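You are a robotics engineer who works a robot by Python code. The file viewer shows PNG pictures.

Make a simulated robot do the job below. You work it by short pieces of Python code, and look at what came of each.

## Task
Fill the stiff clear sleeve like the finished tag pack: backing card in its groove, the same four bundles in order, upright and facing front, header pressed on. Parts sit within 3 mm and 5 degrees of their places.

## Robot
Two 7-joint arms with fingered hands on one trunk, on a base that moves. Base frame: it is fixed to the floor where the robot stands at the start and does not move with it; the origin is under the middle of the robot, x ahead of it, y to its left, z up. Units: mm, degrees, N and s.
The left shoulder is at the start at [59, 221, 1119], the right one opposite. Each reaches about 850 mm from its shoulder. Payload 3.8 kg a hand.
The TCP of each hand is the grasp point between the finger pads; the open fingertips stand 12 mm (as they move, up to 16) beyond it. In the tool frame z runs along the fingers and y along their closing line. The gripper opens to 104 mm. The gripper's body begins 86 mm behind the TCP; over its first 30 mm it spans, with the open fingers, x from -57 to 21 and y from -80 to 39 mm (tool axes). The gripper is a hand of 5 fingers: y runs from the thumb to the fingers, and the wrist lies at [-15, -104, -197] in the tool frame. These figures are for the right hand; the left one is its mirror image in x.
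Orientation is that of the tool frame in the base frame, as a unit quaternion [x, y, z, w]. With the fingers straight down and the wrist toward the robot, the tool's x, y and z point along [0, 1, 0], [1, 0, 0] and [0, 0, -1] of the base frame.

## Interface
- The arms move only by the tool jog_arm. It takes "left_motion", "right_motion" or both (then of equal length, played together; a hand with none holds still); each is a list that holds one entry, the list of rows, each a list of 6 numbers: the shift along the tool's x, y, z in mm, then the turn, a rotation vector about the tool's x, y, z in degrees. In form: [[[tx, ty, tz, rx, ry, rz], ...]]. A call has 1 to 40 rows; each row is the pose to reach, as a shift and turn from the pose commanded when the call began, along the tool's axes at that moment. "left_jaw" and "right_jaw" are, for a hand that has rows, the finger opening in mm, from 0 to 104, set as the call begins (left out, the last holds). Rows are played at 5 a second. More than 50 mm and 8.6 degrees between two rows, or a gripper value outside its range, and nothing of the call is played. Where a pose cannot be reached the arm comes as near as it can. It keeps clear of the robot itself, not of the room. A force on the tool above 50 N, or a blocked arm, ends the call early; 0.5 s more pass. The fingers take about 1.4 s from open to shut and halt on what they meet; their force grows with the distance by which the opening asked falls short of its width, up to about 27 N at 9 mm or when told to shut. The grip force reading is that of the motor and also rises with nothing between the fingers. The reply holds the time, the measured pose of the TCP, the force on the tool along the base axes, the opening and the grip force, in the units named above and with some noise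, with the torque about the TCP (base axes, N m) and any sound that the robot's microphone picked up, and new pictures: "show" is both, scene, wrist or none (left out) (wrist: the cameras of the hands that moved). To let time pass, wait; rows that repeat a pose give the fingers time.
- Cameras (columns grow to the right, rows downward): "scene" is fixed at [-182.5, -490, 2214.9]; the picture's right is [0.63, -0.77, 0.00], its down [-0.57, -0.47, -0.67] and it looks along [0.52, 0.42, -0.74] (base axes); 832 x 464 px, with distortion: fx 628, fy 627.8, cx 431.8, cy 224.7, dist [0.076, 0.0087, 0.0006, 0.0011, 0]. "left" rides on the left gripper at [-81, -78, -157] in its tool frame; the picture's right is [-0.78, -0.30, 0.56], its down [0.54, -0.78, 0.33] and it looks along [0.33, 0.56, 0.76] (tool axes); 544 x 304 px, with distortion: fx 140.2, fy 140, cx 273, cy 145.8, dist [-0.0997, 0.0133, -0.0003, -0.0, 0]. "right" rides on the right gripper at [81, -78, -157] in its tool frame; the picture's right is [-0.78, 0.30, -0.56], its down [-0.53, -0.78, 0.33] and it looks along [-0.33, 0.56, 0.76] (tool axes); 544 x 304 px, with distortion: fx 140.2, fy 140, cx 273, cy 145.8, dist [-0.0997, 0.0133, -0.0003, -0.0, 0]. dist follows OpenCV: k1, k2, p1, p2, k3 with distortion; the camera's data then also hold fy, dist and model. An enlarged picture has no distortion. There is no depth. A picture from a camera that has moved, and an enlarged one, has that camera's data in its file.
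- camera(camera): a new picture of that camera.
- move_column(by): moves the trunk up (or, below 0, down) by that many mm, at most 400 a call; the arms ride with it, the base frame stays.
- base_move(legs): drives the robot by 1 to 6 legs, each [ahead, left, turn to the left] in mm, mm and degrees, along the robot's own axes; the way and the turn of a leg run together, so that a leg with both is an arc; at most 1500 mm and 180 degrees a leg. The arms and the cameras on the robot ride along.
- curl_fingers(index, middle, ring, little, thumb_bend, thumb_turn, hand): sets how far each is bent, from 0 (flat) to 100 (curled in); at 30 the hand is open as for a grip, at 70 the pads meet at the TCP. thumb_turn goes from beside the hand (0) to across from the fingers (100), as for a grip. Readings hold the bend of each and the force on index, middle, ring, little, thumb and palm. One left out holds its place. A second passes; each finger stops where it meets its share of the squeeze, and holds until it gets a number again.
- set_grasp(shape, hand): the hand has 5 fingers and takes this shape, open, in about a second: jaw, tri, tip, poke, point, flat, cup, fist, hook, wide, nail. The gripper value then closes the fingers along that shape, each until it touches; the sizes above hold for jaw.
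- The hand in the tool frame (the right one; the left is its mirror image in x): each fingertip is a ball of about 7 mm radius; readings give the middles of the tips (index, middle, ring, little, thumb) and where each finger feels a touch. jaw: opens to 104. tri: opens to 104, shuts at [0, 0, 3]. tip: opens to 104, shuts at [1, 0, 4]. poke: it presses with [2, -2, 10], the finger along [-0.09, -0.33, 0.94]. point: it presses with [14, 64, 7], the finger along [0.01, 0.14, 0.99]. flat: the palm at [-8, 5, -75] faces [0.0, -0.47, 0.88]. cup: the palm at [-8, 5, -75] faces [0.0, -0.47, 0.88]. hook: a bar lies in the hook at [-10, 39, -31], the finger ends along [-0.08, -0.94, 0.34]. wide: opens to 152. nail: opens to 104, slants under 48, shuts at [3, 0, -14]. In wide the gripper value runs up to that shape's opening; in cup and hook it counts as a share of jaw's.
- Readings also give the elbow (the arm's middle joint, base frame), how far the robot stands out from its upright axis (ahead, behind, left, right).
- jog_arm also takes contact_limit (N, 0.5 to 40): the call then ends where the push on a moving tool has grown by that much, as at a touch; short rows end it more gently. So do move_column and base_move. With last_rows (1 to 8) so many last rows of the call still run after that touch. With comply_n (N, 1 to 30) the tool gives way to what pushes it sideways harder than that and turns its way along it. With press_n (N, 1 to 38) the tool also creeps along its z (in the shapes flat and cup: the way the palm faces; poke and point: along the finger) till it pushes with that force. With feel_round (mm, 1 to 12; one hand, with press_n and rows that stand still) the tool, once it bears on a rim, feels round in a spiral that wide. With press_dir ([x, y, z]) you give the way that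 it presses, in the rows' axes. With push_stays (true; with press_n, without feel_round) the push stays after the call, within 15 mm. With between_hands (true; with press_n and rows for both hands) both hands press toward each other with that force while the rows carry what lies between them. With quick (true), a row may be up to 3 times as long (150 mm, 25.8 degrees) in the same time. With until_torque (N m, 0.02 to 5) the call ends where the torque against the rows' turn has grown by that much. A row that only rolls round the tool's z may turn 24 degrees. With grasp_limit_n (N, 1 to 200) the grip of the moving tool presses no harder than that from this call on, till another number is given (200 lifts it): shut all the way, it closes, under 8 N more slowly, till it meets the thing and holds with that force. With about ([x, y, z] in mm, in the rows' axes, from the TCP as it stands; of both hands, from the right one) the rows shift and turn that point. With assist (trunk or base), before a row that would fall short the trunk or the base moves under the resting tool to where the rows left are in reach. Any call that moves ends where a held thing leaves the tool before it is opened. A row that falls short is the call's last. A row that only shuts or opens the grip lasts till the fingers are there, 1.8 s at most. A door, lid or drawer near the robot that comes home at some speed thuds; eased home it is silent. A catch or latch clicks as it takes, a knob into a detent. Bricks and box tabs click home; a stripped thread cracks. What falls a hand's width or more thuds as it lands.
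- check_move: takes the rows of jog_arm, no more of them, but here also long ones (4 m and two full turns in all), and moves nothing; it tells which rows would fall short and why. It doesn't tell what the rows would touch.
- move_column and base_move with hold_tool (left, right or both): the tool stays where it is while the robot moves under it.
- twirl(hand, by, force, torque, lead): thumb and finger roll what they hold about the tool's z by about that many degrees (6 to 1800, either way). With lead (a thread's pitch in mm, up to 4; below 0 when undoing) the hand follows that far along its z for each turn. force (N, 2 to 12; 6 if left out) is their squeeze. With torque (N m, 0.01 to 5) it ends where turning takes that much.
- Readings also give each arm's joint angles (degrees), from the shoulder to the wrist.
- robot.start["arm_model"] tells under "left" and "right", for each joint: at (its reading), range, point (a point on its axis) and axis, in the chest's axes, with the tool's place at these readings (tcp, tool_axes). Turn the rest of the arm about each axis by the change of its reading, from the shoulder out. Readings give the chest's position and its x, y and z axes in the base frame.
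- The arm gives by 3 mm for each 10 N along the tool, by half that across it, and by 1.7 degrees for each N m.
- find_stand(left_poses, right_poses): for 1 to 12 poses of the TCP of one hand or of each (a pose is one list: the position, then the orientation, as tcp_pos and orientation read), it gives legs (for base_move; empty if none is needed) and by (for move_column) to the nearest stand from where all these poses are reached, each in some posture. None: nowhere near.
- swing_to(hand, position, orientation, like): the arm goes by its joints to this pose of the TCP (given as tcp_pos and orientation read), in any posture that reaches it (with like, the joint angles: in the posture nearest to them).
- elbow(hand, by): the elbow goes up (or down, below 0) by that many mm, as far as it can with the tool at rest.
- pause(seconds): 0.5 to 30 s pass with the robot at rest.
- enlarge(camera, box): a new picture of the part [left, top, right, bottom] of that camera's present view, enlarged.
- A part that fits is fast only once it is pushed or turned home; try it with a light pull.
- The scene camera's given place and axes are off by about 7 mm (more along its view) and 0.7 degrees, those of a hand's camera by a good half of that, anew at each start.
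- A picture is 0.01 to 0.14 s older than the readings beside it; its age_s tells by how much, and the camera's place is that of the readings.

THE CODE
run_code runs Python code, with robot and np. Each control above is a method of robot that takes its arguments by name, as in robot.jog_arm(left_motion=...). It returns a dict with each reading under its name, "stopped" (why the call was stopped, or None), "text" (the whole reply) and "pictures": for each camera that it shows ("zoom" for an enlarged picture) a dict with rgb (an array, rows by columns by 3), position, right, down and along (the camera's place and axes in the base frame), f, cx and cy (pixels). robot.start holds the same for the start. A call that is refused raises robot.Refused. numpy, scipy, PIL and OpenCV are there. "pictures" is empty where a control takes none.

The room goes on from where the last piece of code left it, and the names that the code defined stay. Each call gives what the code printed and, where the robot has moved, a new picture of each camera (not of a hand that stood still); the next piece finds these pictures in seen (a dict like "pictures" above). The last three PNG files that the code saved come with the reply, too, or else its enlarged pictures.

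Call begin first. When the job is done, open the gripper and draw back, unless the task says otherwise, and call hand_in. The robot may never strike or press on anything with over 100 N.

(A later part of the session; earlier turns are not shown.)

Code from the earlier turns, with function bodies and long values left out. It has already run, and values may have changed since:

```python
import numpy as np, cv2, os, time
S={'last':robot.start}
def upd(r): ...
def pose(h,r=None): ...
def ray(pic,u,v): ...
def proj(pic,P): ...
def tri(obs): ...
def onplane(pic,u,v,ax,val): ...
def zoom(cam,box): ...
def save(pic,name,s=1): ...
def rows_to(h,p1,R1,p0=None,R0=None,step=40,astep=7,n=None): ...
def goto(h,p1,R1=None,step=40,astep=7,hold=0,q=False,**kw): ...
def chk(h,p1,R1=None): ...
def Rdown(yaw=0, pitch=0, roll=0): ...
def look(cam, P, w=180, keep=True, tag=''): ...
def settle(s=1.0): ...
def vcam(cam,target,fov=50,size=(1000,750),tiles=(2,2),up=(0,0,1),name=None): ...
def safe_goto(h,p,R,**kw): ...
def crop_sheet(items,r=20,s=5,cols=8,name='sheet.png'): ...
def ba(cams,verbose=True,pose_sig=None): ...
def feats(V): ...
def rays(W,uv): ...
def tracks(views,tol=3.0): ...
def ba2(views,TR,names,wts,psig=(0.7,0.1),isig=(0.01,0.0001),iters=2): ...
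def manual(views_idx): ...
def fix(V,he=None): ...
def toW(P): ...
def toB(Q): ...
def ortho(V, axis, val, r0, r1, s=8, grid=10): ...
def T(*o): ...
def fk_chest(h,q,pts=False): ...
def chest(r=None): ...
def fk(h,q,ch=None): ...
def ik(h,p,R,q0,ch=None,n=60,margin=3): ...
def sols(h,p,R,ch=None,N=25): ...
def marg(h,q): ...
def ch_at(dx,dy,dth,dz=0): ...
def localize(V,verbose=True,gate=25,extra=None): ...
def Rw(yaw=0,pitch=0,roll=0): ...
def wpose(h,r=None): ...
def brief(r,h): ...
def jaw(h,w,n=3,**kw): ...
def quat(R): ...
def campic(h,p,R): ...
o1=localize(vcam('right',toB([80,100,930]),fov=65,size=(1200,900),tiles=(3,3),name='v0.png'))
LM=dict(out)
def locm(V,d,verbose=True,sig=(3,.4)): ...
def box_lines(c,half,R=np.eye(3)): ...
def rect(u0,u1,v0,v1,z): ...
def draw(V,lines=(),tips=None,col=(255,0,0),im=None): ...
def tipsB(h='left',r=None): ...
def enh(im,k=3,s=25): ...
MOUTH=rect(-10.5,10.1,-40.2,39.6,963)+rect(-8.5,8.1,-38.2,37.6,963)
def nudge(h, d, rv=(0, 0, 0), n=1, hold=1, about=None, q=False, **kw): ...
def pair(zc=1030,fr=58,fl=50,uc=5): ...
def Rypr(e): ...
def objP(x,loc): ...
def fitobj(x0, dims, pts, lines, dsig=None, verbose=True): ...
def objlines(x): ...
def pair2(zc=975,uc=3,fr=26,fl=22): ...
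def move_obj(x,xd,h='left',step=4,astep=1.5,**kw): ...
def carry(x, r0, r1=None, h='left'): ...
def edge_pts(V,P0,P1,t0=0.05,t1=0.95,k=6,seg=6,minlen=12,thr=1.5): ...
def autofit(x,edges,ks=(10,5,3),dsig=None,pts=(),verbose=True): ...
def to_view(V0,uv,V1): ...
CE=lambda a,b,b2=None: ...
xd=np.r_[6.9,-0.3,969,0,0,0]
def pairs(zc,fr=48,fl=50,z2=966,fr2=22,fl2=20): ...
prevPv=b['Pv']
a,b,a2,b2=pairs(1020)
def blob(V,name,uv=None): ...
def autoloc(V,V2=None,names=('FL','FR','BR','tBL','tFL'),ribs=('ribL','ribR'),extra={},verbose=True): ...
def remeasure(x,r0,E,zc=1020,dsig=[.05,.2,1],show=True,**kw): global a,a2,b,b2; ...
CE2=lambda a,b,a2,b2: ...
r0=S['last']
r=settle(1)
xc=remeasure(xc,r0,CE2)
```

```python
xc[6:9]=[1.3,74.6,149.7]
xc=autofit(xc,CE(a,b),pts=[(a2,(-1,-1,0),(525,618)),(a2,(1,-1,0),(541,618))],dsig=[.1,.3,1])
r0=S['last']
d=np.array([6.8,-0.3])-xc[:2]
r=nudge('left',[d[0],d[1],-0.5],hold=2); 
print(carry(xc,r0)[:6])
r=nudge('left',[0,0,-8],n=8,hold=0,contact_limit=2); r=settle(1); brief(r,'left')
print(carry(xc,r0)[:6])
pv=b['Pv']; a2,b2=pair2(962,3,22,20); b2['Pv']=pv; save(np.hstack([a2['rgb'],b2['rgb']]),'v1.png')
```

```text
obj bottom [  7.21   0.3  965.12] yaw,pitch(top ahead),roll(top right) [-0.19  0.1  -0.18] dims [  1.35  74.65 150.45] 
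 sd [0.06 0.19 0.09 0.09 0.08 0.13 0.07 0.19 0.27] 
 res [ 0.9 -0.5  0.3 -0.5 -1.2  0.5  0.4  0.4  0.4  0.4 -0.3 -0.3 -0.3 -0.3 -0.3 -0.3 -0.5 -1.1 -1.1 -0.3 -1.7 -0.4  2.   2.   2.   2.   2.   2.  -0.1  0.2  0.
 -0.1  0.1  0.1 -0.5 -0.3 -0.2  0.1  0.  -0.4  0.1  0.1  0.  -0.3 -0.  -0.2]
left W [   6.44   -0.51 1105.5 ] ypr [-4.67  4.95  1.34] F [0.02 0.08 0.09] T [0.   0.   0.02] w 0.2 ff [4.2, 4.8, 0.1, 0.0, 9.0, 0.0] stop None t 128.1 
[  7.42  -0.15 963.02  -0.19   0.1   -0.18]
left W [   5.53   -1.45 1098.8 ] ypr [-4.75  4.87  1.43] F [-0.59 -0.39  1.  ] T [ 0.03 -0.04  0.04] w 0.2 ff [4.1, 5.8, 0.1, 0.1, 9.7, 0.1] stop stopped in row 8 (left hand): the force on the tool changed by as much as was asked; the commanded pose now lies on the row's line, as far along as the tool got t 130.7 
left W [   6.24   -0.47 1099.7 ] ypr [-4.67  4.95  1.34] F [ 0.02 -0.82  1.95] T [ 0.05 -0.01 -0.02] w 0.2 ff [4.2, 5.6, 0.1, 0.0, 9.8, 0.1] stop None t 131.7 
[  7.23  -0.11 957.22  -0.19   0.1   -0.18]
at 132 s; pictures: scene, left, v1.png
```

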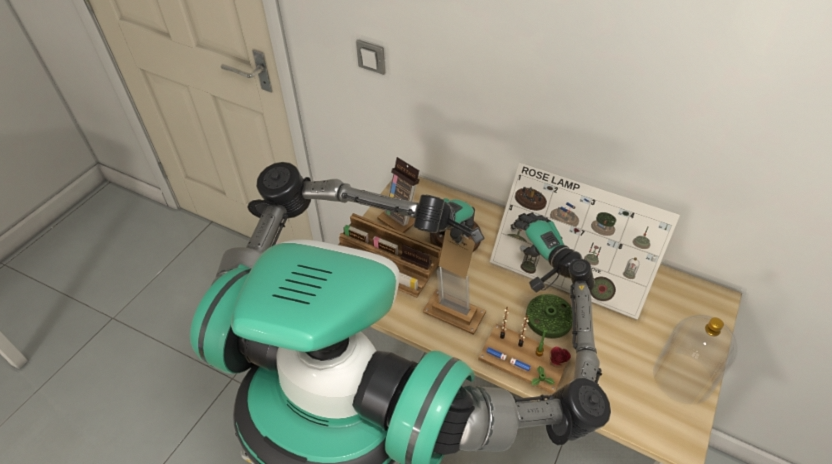

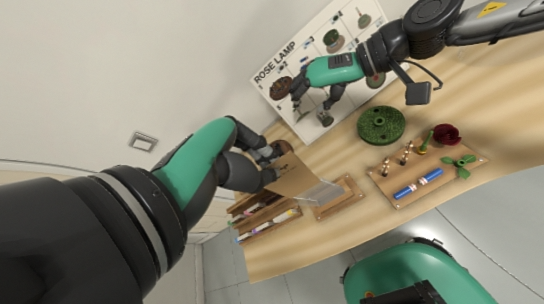

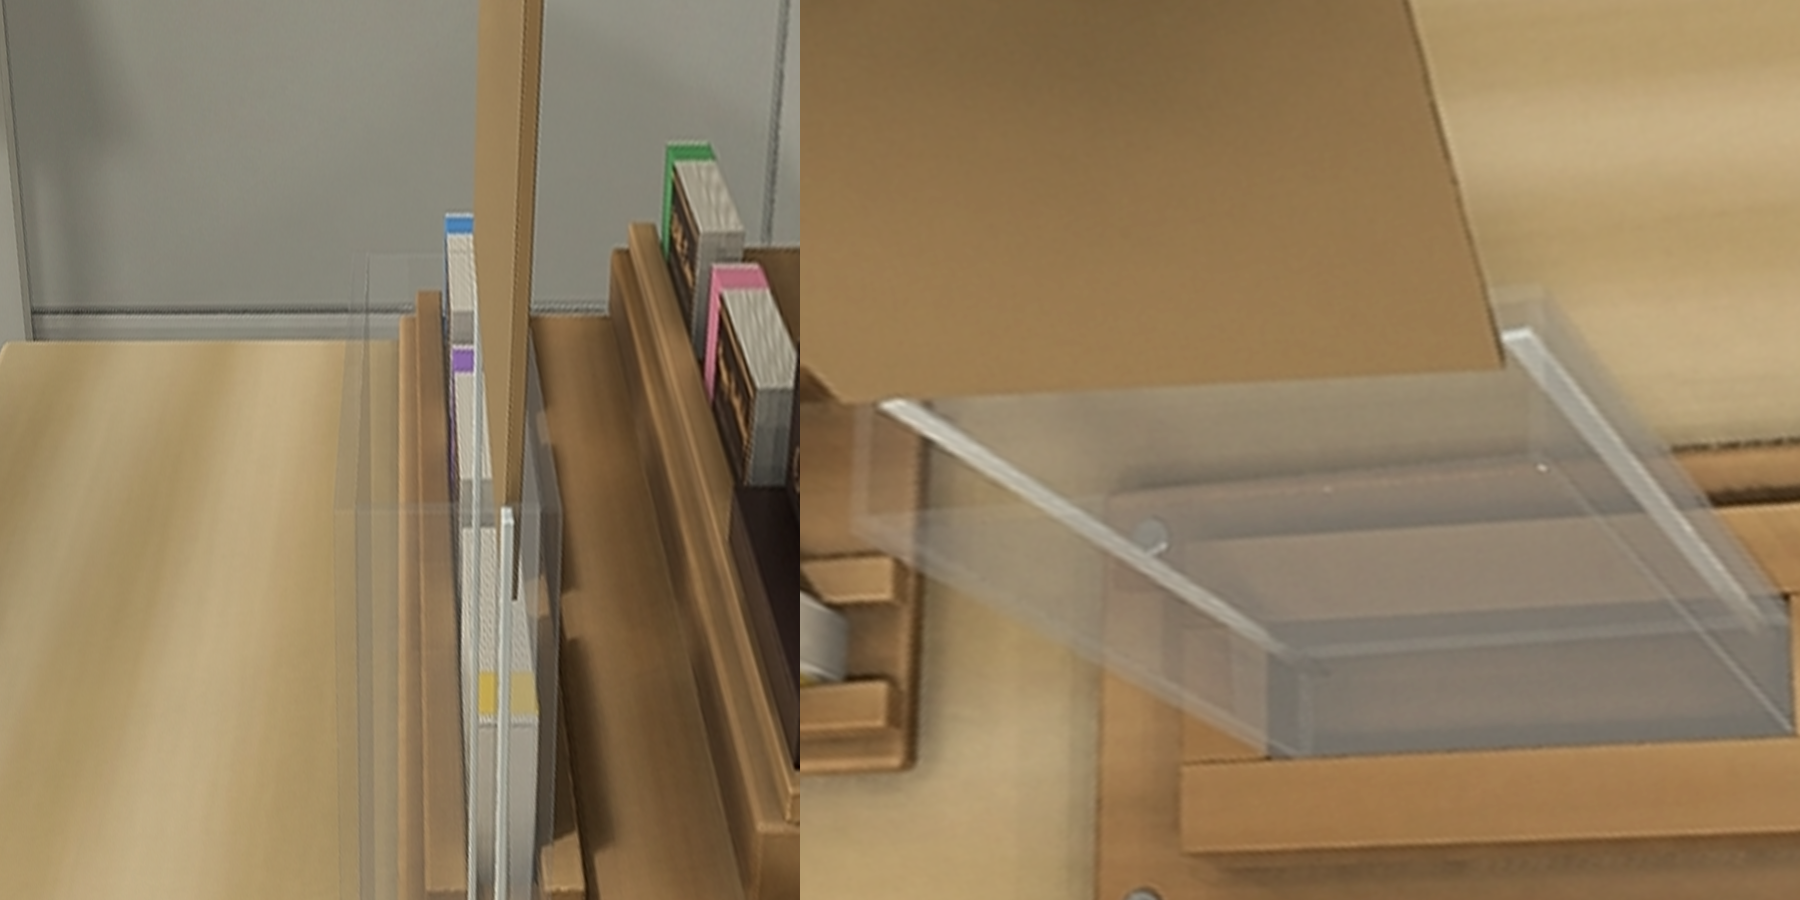

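```python
a,b=pair(930,40,56); a['Pv']=o1['Pv']; b['Pv']=pv
save(draw(a,MOUTH),'v0.png'); save(draw(b,MOUTH),'v1.png')
sz=zoom('scene',[415,230,505,340]); save(sz,'v2.png',1.5)
print(S['last']['left_fingertips'],S['last']['left_touch'])
```

```text
[[-9.9, 5.7, 4.0], [8.0, 3.9, 2.9], [24.8, -3.6, -66.0], [37.1, -5.1, -70.5], [-1.1, -6.3, 2.4]] [[-10.0, 0.7, 4.1], [7.5, -0.6, 3.0], None, None, [0.6, -1.9, 2.9]]
at 132 s; pictures: v0.png, v1.png, v2.png
```

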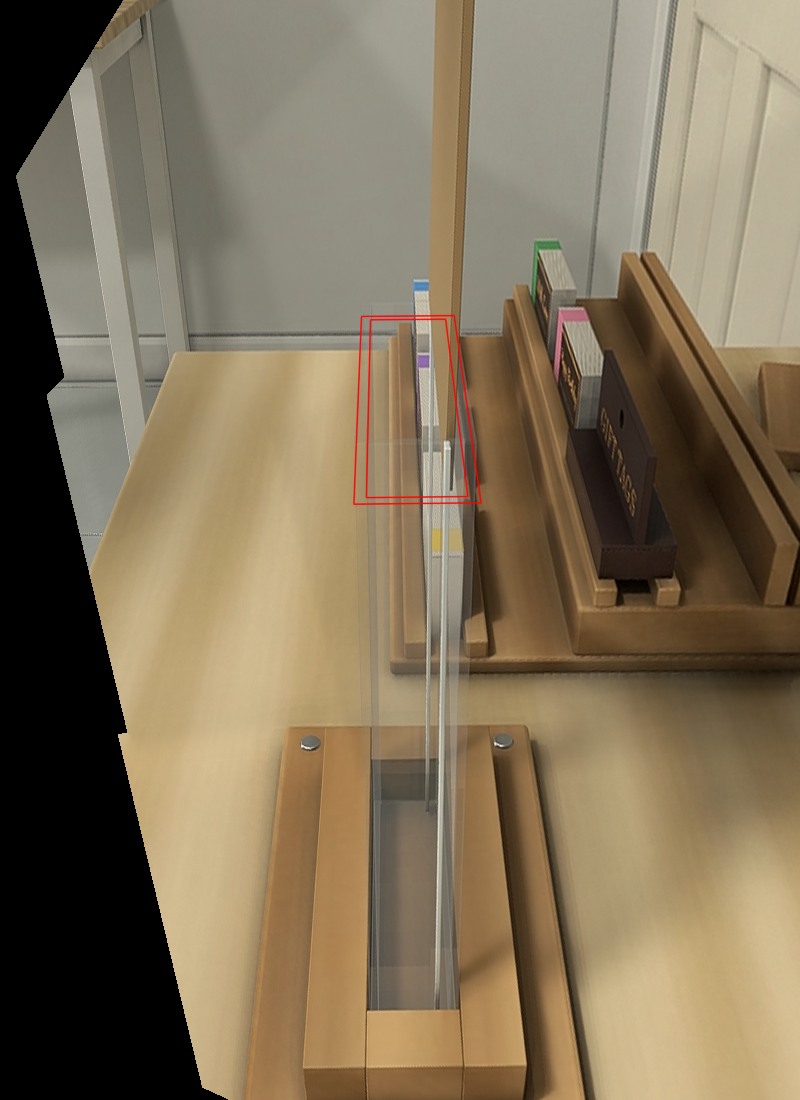

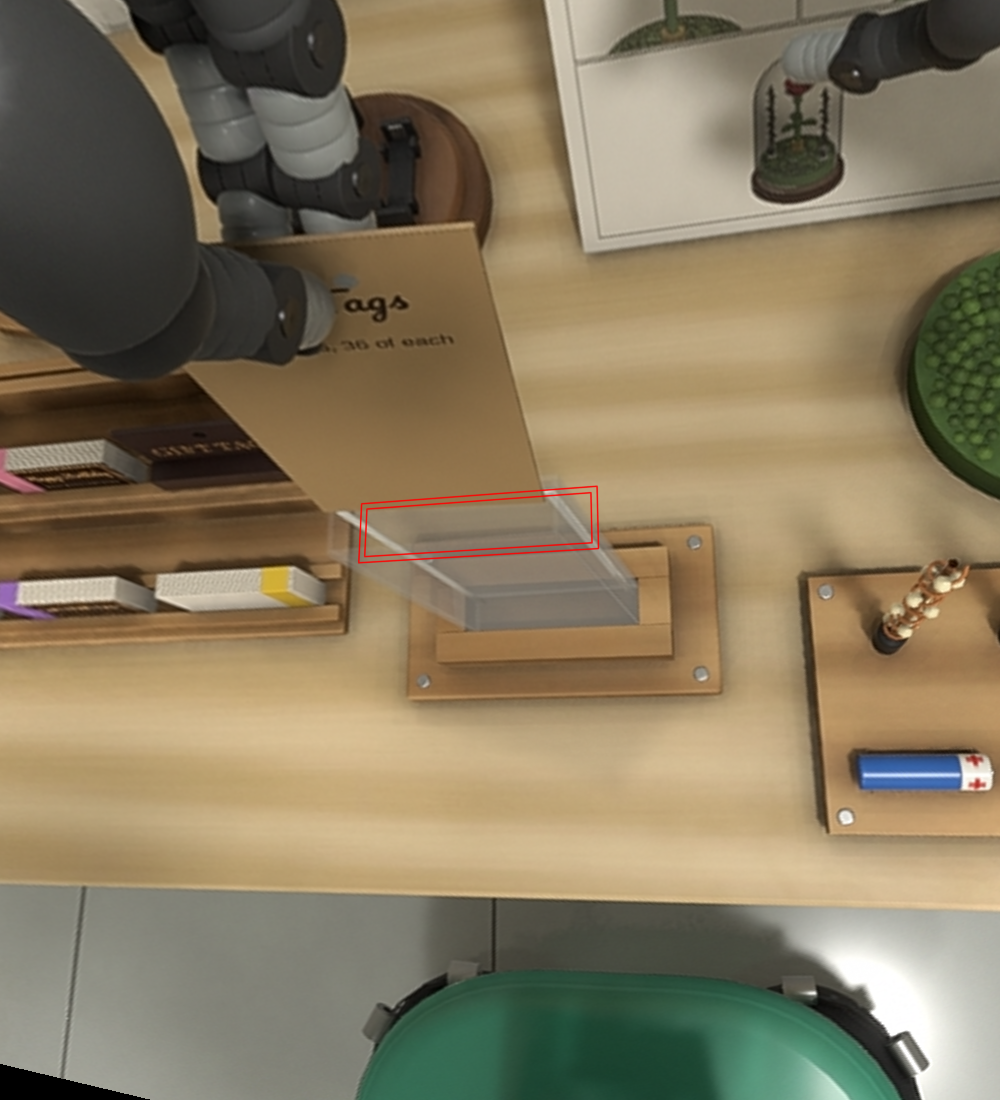

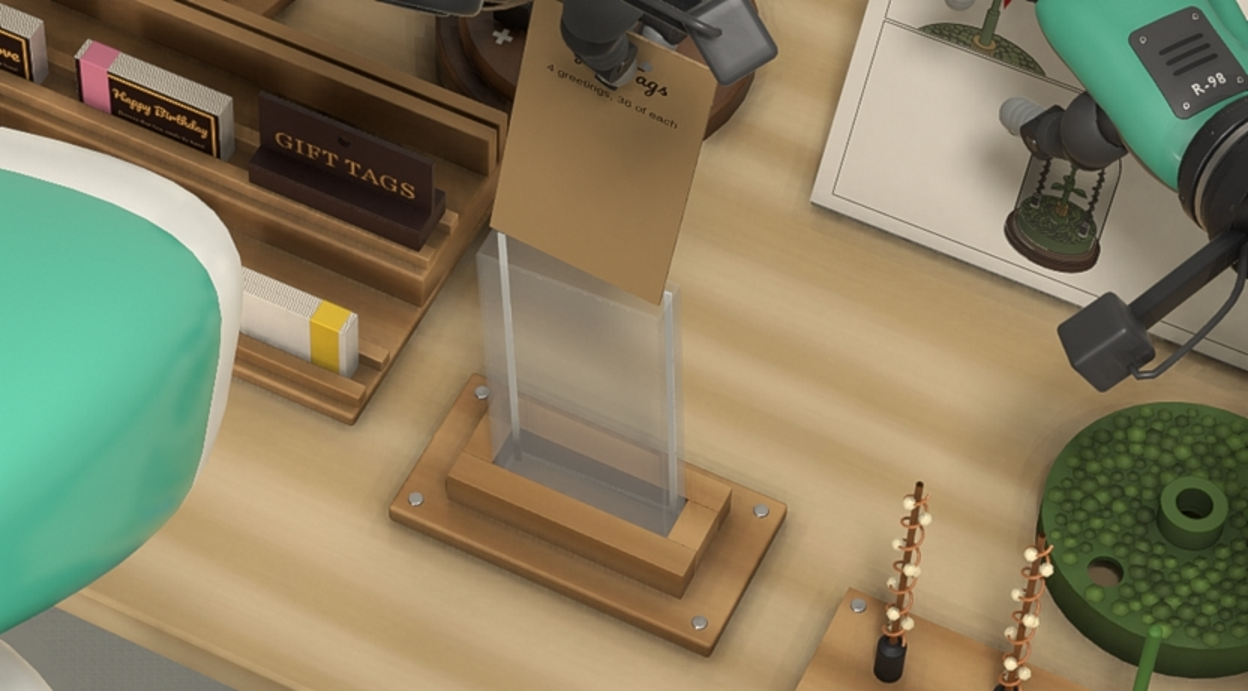

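```python
r=nudge('left',[0,0,24],n=16,hold=1); r=settle(1.5); brief(r,'left'); print([l for l in r['text'].split('\n') if 'sound' in l or 'hear' in l])
a,b,a2,b2=pairs(1010); b['Pv']=pv; b2['Pv']=pv
autoloc(b,b2,names=('FL','FR','BR','tBL'))
save(draw(b,MOUTH),'v0.png'); save(np.hstack([draw(a2,MOUTH),draw(b2,MOUTH)]),'v1.png'); save(a,'v2.png')
```

```text
left W [   5.51   -0.53 1122.6 ] ypr [-4.67  4.95  1.34] F [-0.24  0.35  0.3 ] T [-0.03 -0.    0.  ] w 0.2 ff [4.9, 4.9, 0.1, 0.0, 9.8, 0.0] stop None t 135.2 
left W [   5.61   -0.55 1122.5 ] ypr [-4.67  4.95  1.34] F [ 0.03  0.05 -0.14] T [ 0.05  0.04 -0.03] w 0.2 ff [5.2, 4.5, 0.1, 0.0, 9.5, 0.0] stop None t 136.7 
[]
locm left dP(W) [-0.83  1.26 -1.4 ] dR(W) [ 0.04 -0.05 -0.02] {'FL': [0.1, 0.2], 'FR': [-0.6, -0.6], 'BR': [0.5, -0.0], 'tBL': [0.1, 0.0], 'ribL': [0.1, -0.2], 'ribR': [-0.2, 0.5]}
at 137 s; pictures: scene, left, v0.png, v1.png, v2.png
```

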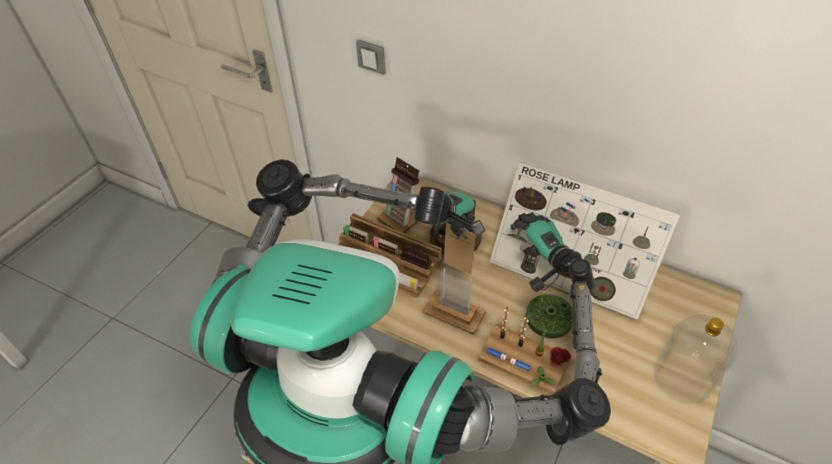

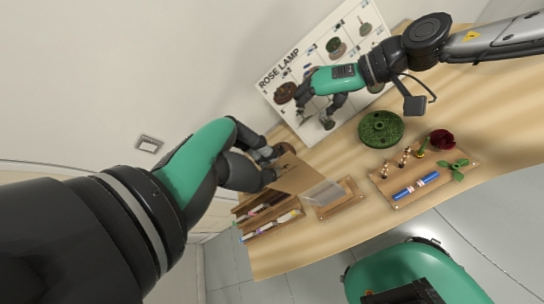

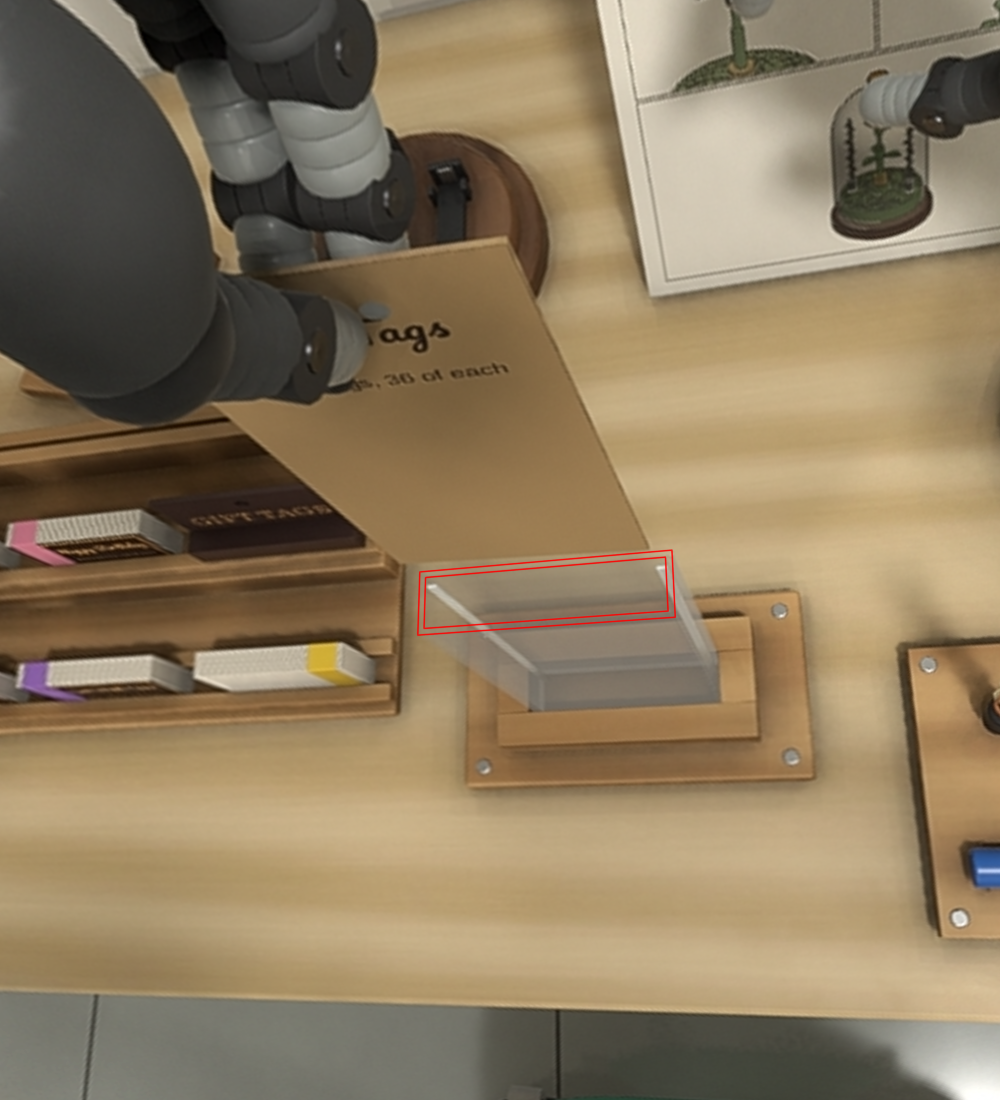

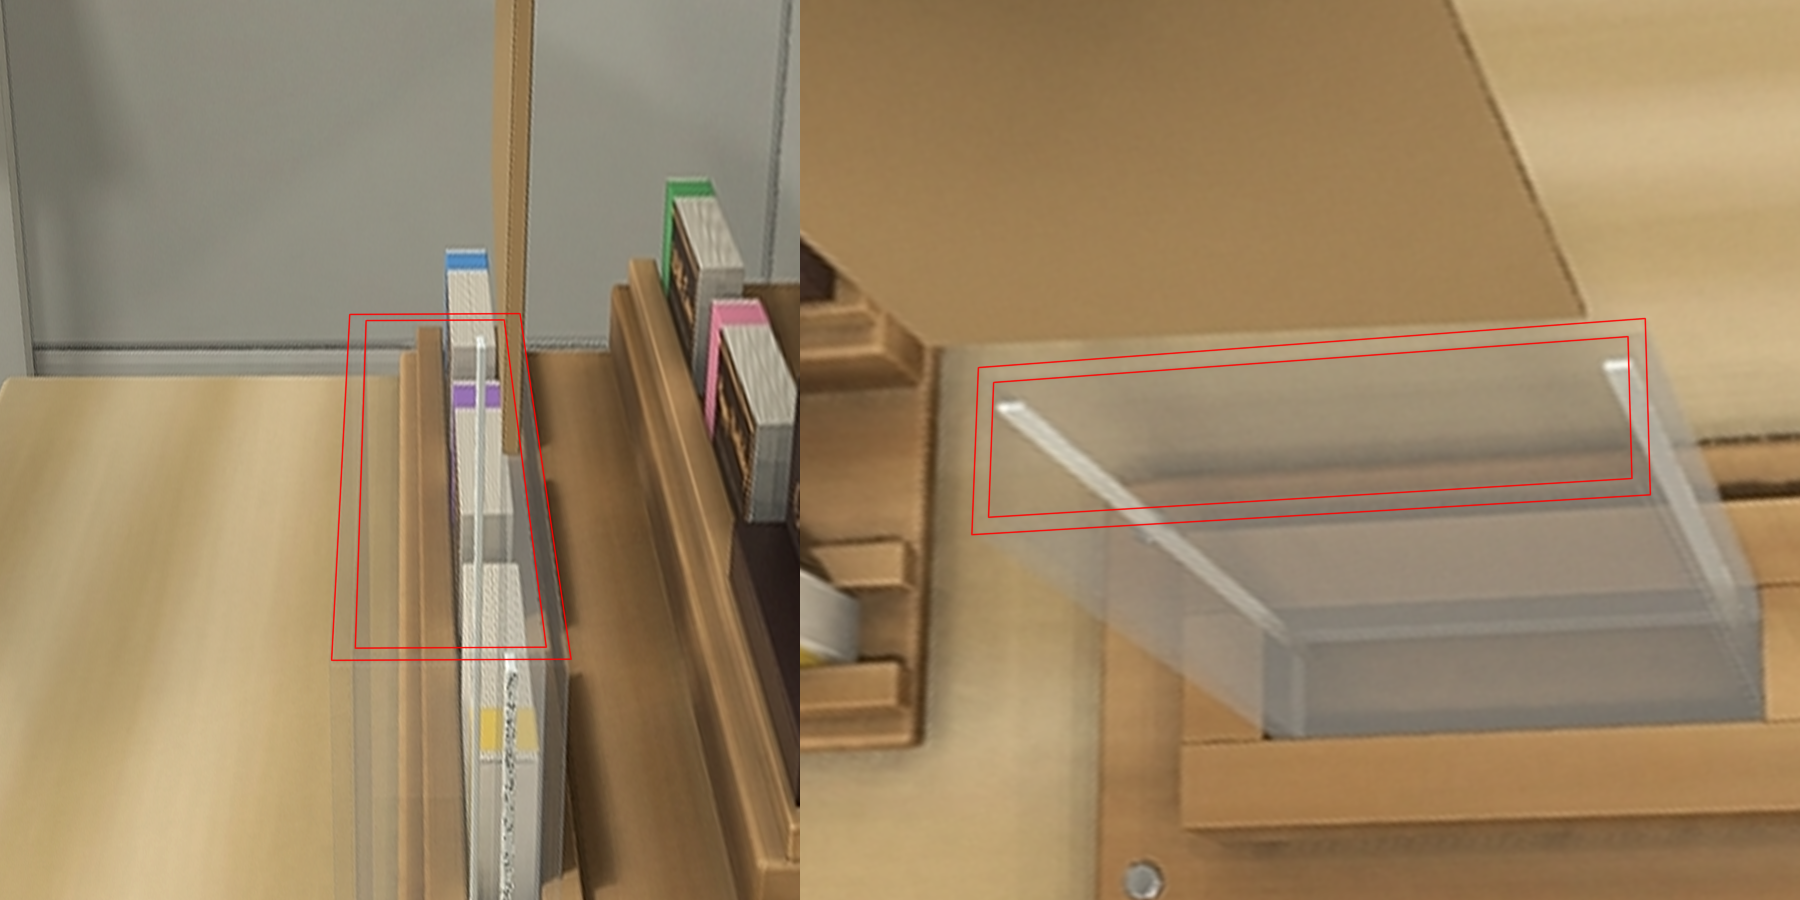

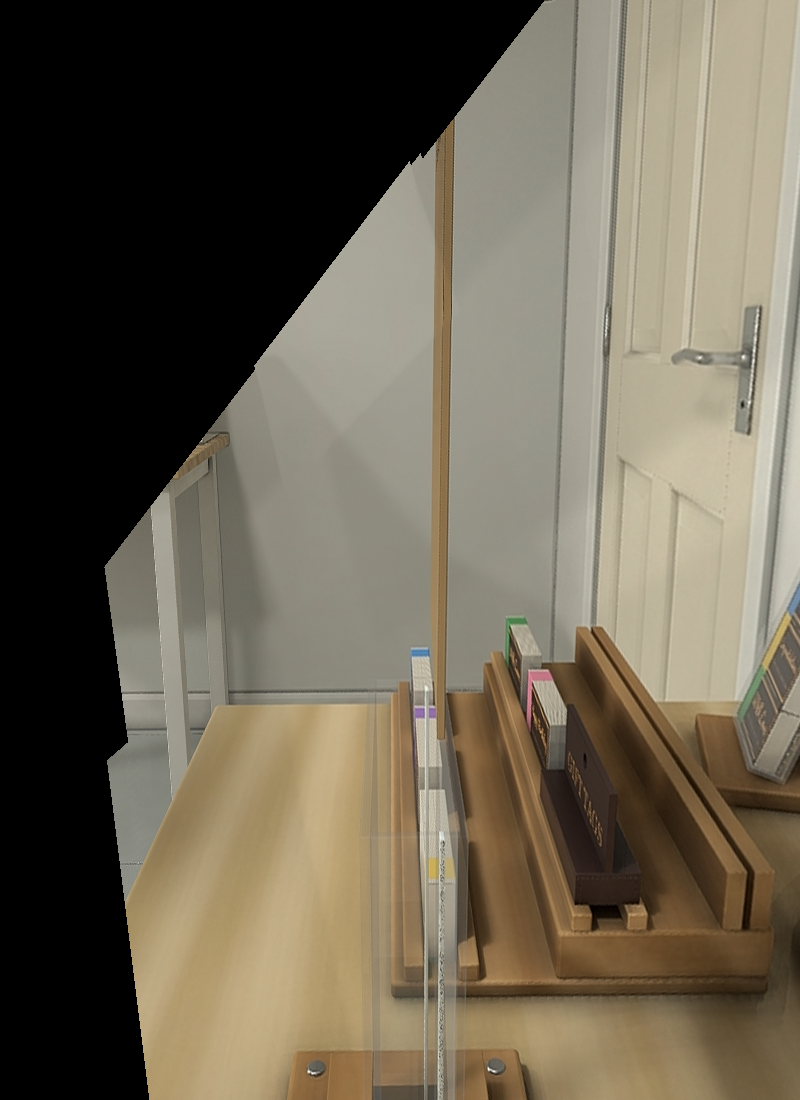

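```python
xc=np.r_[5.6,1.5,978,-0.8,0.3,1,1.3,74.6,149.7]
xc=autofit(xc,CE(a,b),ks=(14,8,4,3),pts=[(a2,(-1,-1,0),(503,454)),(a2,(1,-1,0),(520,454))],dsig=[.1,.3,1])
def corners(x): 
    return toW(objP(x,np.array([[0,-1,0],[0,1,0],[0,0,1]])*x[6:9]*[.5,.5,1]))
print(corners(xc))
r0=S['last']; r=move_obj(xc,np.r_[4.0,4.0,970,0,0.3,5],contact_limit=2,step=3,astep=1); r=settle(1); brief(r,'left')
xc=carry(xc,r0); pv=b['Pv']
a,b,a2,b2=pairs(1015); b['Pv']=pv; b2['Pv']=pv; autoloc(b,b2,names=('FL','FR','BR','tBL'))
print(xc,corners(xc))
save(np.hstack([draw(a2,objlines(xc)+MOUTH),draw(b2,objlines(xc)+MOUTH)]),'v0.png'); save(np.hstack([a2['rgb'],b2['rgb']]),'v1.png')
```

```text
obj bottom [  6.07   0.73 981.04] yaw,pitch(top ahead),roll(top right) [-1.74  0.27  0.17] dims [  1.4   74.89 150.19] 
 sd [0.06 0.19 0.08 0.09 0.08 0.13 0.07 0.19 0.26] 
 res [ 1.1 -0.5  0.8 -0.3 -0.   0.1  0.1  0.2  0.4  0.6 -0.8 -0.8 -0.7 -0.6 -0.4 -0.2  3.  -1.  -0.8 -0.8  1.1  1.5  1.4  1.4  1.3  1.4  0.  -0.2 -0.1  0.2  0.4
  0.7 -1.1 -0.6 -0.1  0.7  1.5 -1.9  0.3  0.4  0.3 -0.3 -0.8  0.2]
[[   4.93  -36.69  980.93]
 [   7.21   38.16  981.15]
 [   6.78    0.26 1131.22]]
left W [   4.21   -9.55 1111.5 ] ypr [-3.24  4.76  6.25] F [ 0.22  0.06 -0.9 ] T [0.   0.   0.01] w 0.2 ff [5.2, 4.3, 0.0, 0.0, 9.4, 0.0] stop None t 138.3 
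left W [   4.49   -9.19 1110.8 ] ypr [-3.24  4.76  6.25] F [ 0.05 -0.13 -0.04] T [-0.    0.04  0.01] w 0.2 ff [5.2, 4.4, 0.0, 0.0, 9.4, 0.1] stop None t 139.3 
locm left dP(W) [-1.12  0.52 -0.03] dR(W) [-0.03 -0.05 -0.04] {'FL': [0.3, 0.4], 'FR': [-0.8, -0.5], 'BR': [0.6, -0.0], 'ribL': [-0.5, -0.4], 'ribR': [0.2, 0.7]}
[  5.08   4.18 969.97   0.13   0.2    5.07   1.4   74.89 150.19] [[   5.15  -33.11  966.66]
 [   5.     41.48  973.28]
 [   5.62   -9.1  1119.56]]
at 139 s; pictures: scene, left, v0.png, v1.png
```

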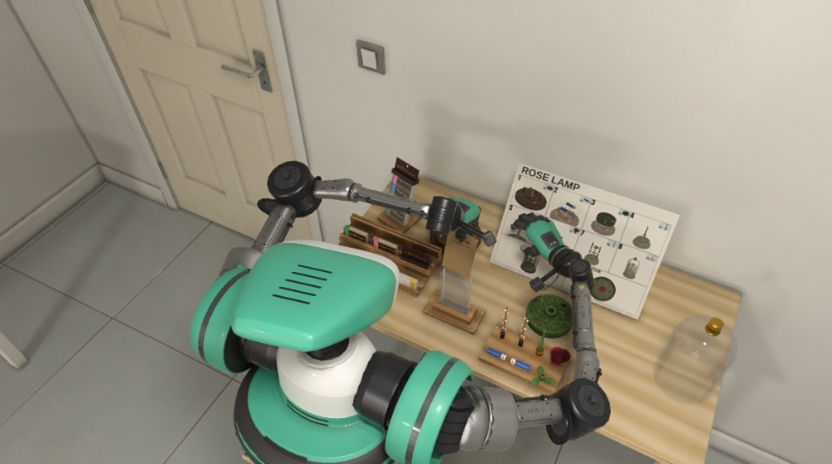

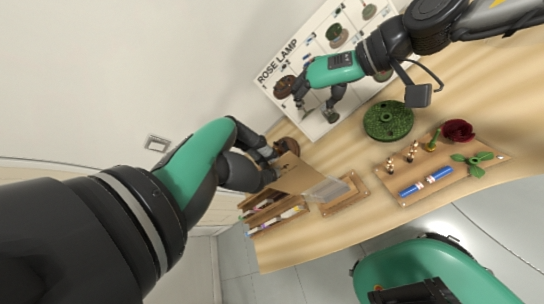

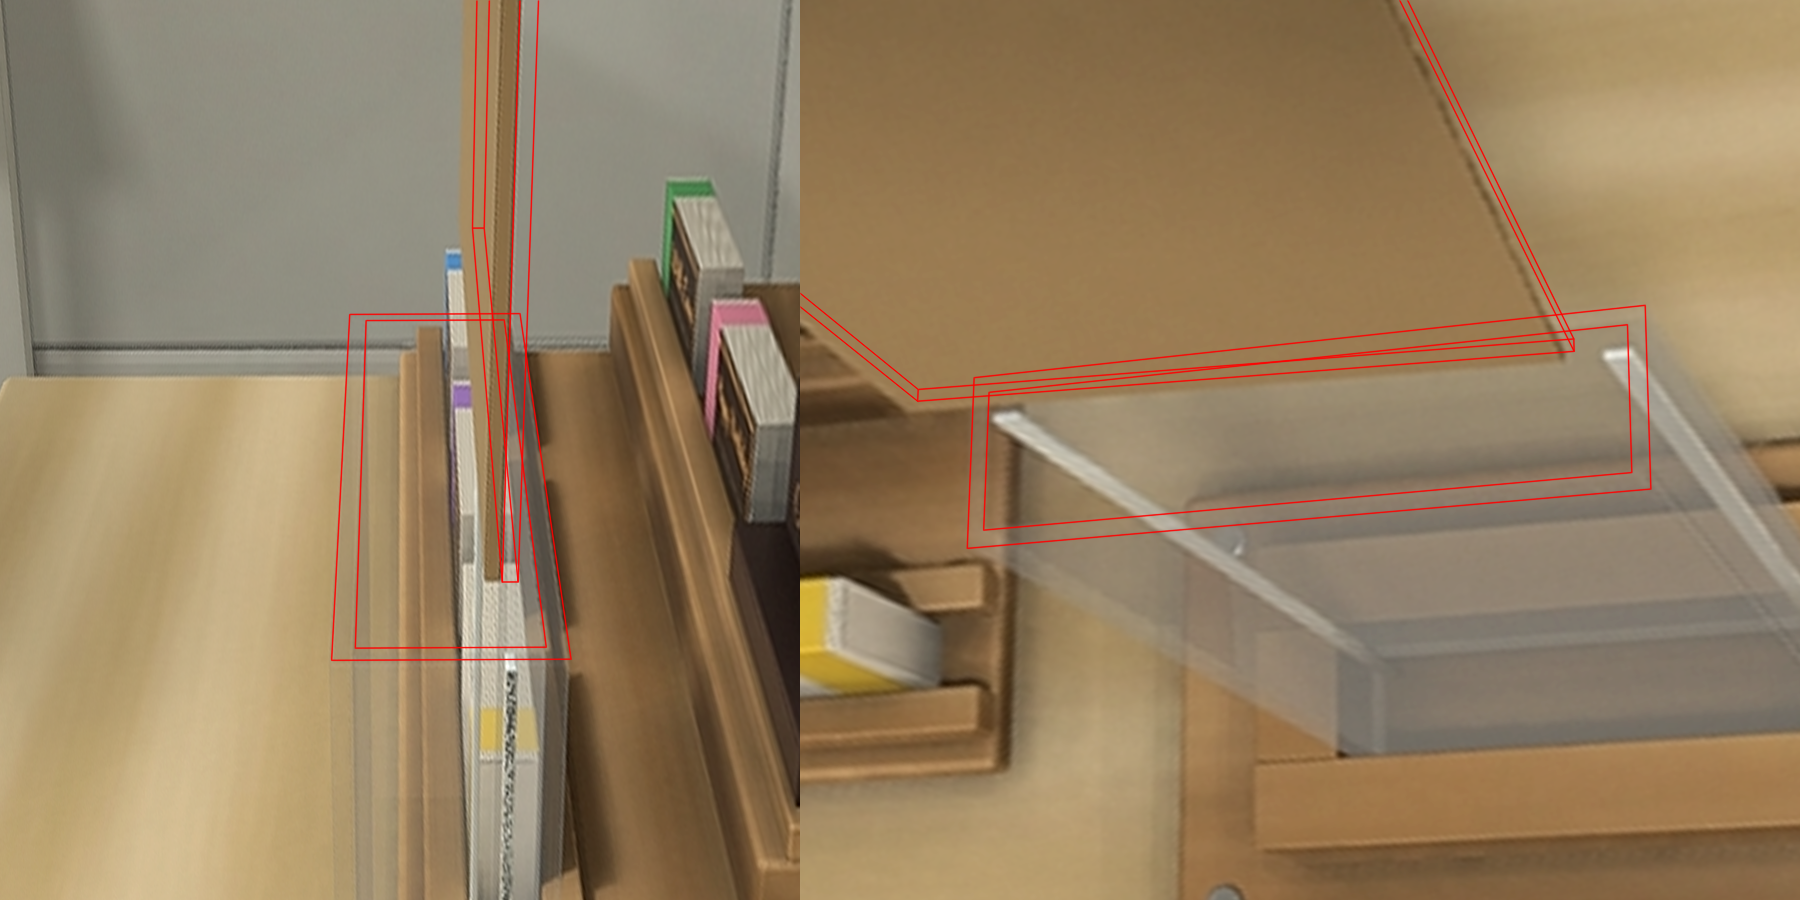

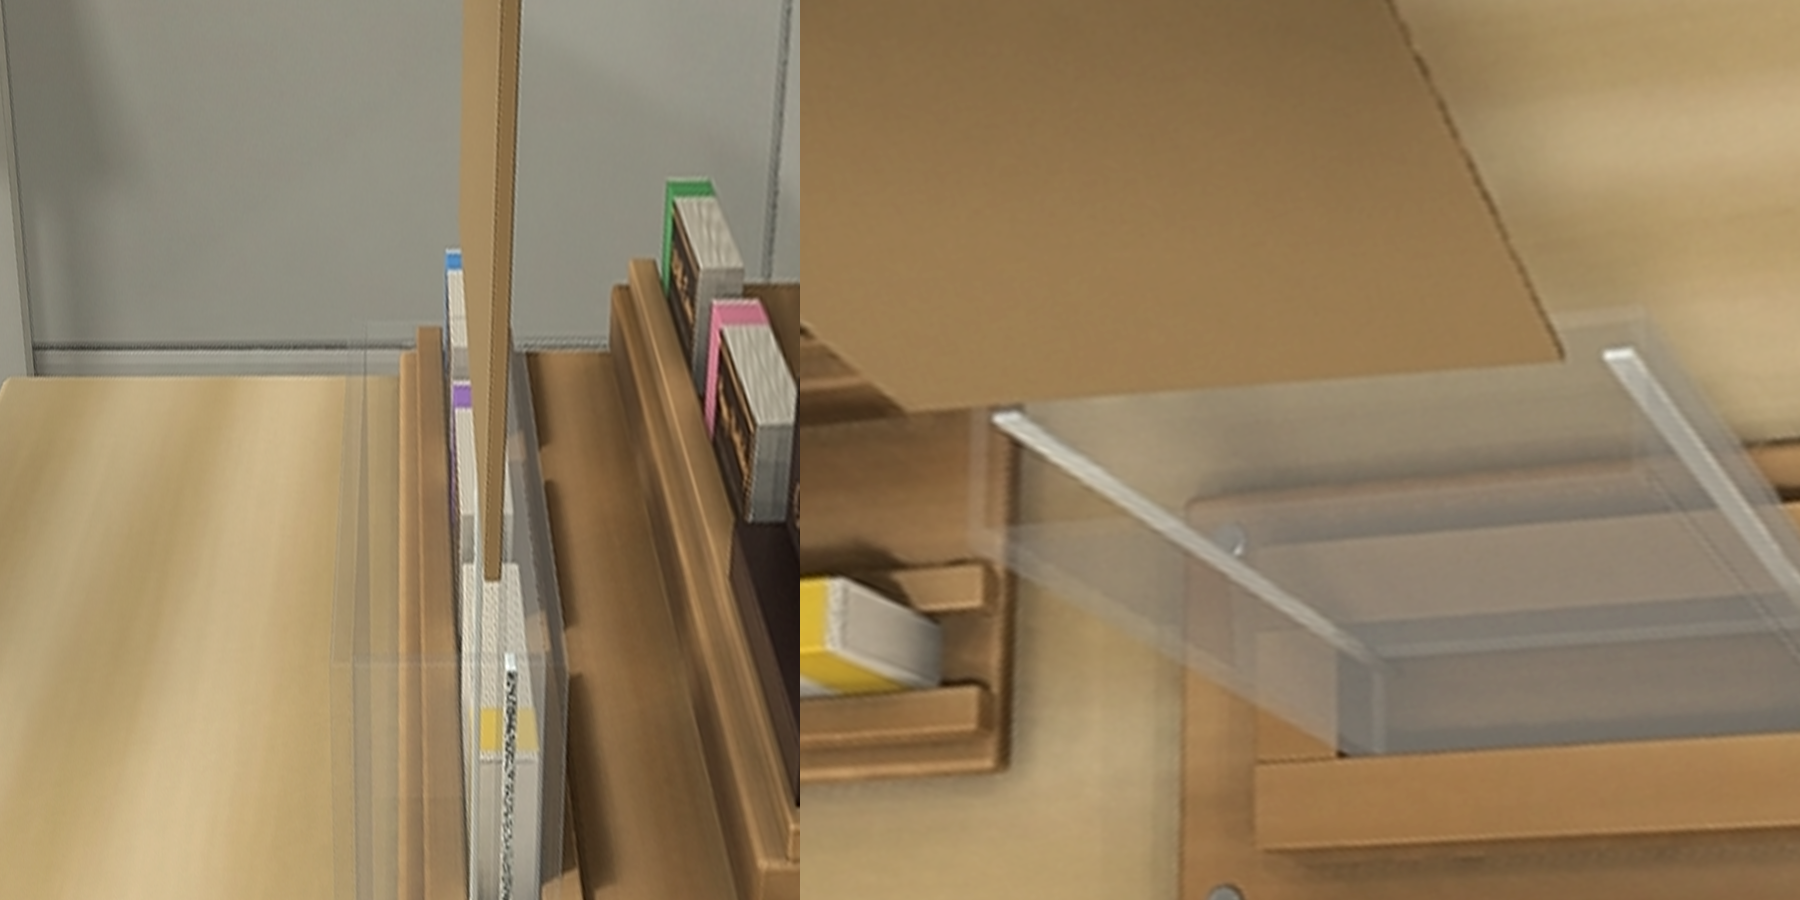

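```python
xc[:3]+=[-1.5,1,0]
xc=autofit(xc,CE(a,b),ks=(8,4,3),pts=[(a2,(-1,-1,0),(485,580)),(a2,(1,-1,0),(501,580))],dsig=[.1,.3,1]); c=corners(xc); print(c)
r0=S['last']
r=nudge('left',[0,0,958.8-c[0,2]],rv=[0,0,-xc[3]*0.8],n=5,contact_limit=1.5)
r=nudge('left',[7.4+1.5-c[0,0],0,0],n=4,contact_limit=1.5); r=settle(1); brief(r,'left')
xp=carry(xc,r0); print(xp,corners(xp))
pv=b['Pv']; a,b,a2,b2=pairs(1010); b['Pv']=pv; b2['Pv']=pv; autoloc(b,b2,names=('FL','FR','BR','tBL'),ribs=())
save(np.hstack([draw(a2,objlines(xp)+MOUTH),draw(b2,objlines(xp)+MOUTH)]),'v0.png'); save(np.hstack([a2['rgb'],b2['rgb']]),'v1.png')
```

```text
obj bottom [  3.56   4.88 969.91] yaw,pitch(top ahead),roll(top right) [0.34 0.36 5.37] dims [  1.33  74.76 150.33] 
 sd [0.06 0.19 0.1  0.09 0.08 0.13 0.07 0.19 0.28] 
 res [ 1.1 -0.3  0.  -0.4  0.4  0.   0.  -0.  -0.  -0.1 -0.1 -0.1 -0.1 -0.1 -0.1  0.1 -0.5 -0.4 -0.3 -0.3 -0.3 -0.2  1.6  1.6  1.6  1.6  1.7 -1.6 -0.   0.2 -0.
 -0.1 -0.1  0.1 -0.3 -0.2 -0.3 -0.5 -0.6  0.8  0.4  0.5  0.4 -0.1 -0.8 -0.4]
[[   3.76  -32.34  966.41]
 [   3.36   42.09  973.41]
 [   4.59   -9.19 1119.58]]
left W [   3.84   -8.35 1103.3 ] ypr [-3.79  4.55  6.12] F [-0.63 -0.08  0.3 ] T [-0.01 -0.01  0.  ] w 0.2 ff [5.1, 4.4, 0.0, 0.1, 9.6, 0.1] stop None t 140.9 
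left W [   8.9    -8.04 1104.3 ] ypr [-3.79  4.55  6.12] F [ 0.59 -0.12  0.4 ] T [0.03 0.01 0.  ] w 0.2 ff [5.1, 4.4, 0.1, 0.1, 9.5, 0.1] stop None t 142.3 
left W [   8.88   -8.14 1104.2 ] ypr [-3.79  4.55  6.12] F [ 0.11 -0.11 -0.13] T [-0.02  0.01  0.02] w 0.2 ff [4.8, 4.3, 0.0, 0.0, 9.1, 0.0] stop None t 143.3 
[  7.57   5.66 963.29  -0.23   0.57   5.26   1.33  74.76 150.33] [[   7.39  -31.56  959.86]
 [   7.76   42.88  966.71]
 [   9.01   -8.12 1112.98]]
locm left dP(W) [ 0.11  0.35 -0.21] dR(W) [0.04 0.02 0.04] {'FL': [0.0, 0.3], 'FR': [-0.8, -0.4], 'BR': [0.8, 0.1]}
at 143 s; pictures: scene, left, v0.png, v1.png
```

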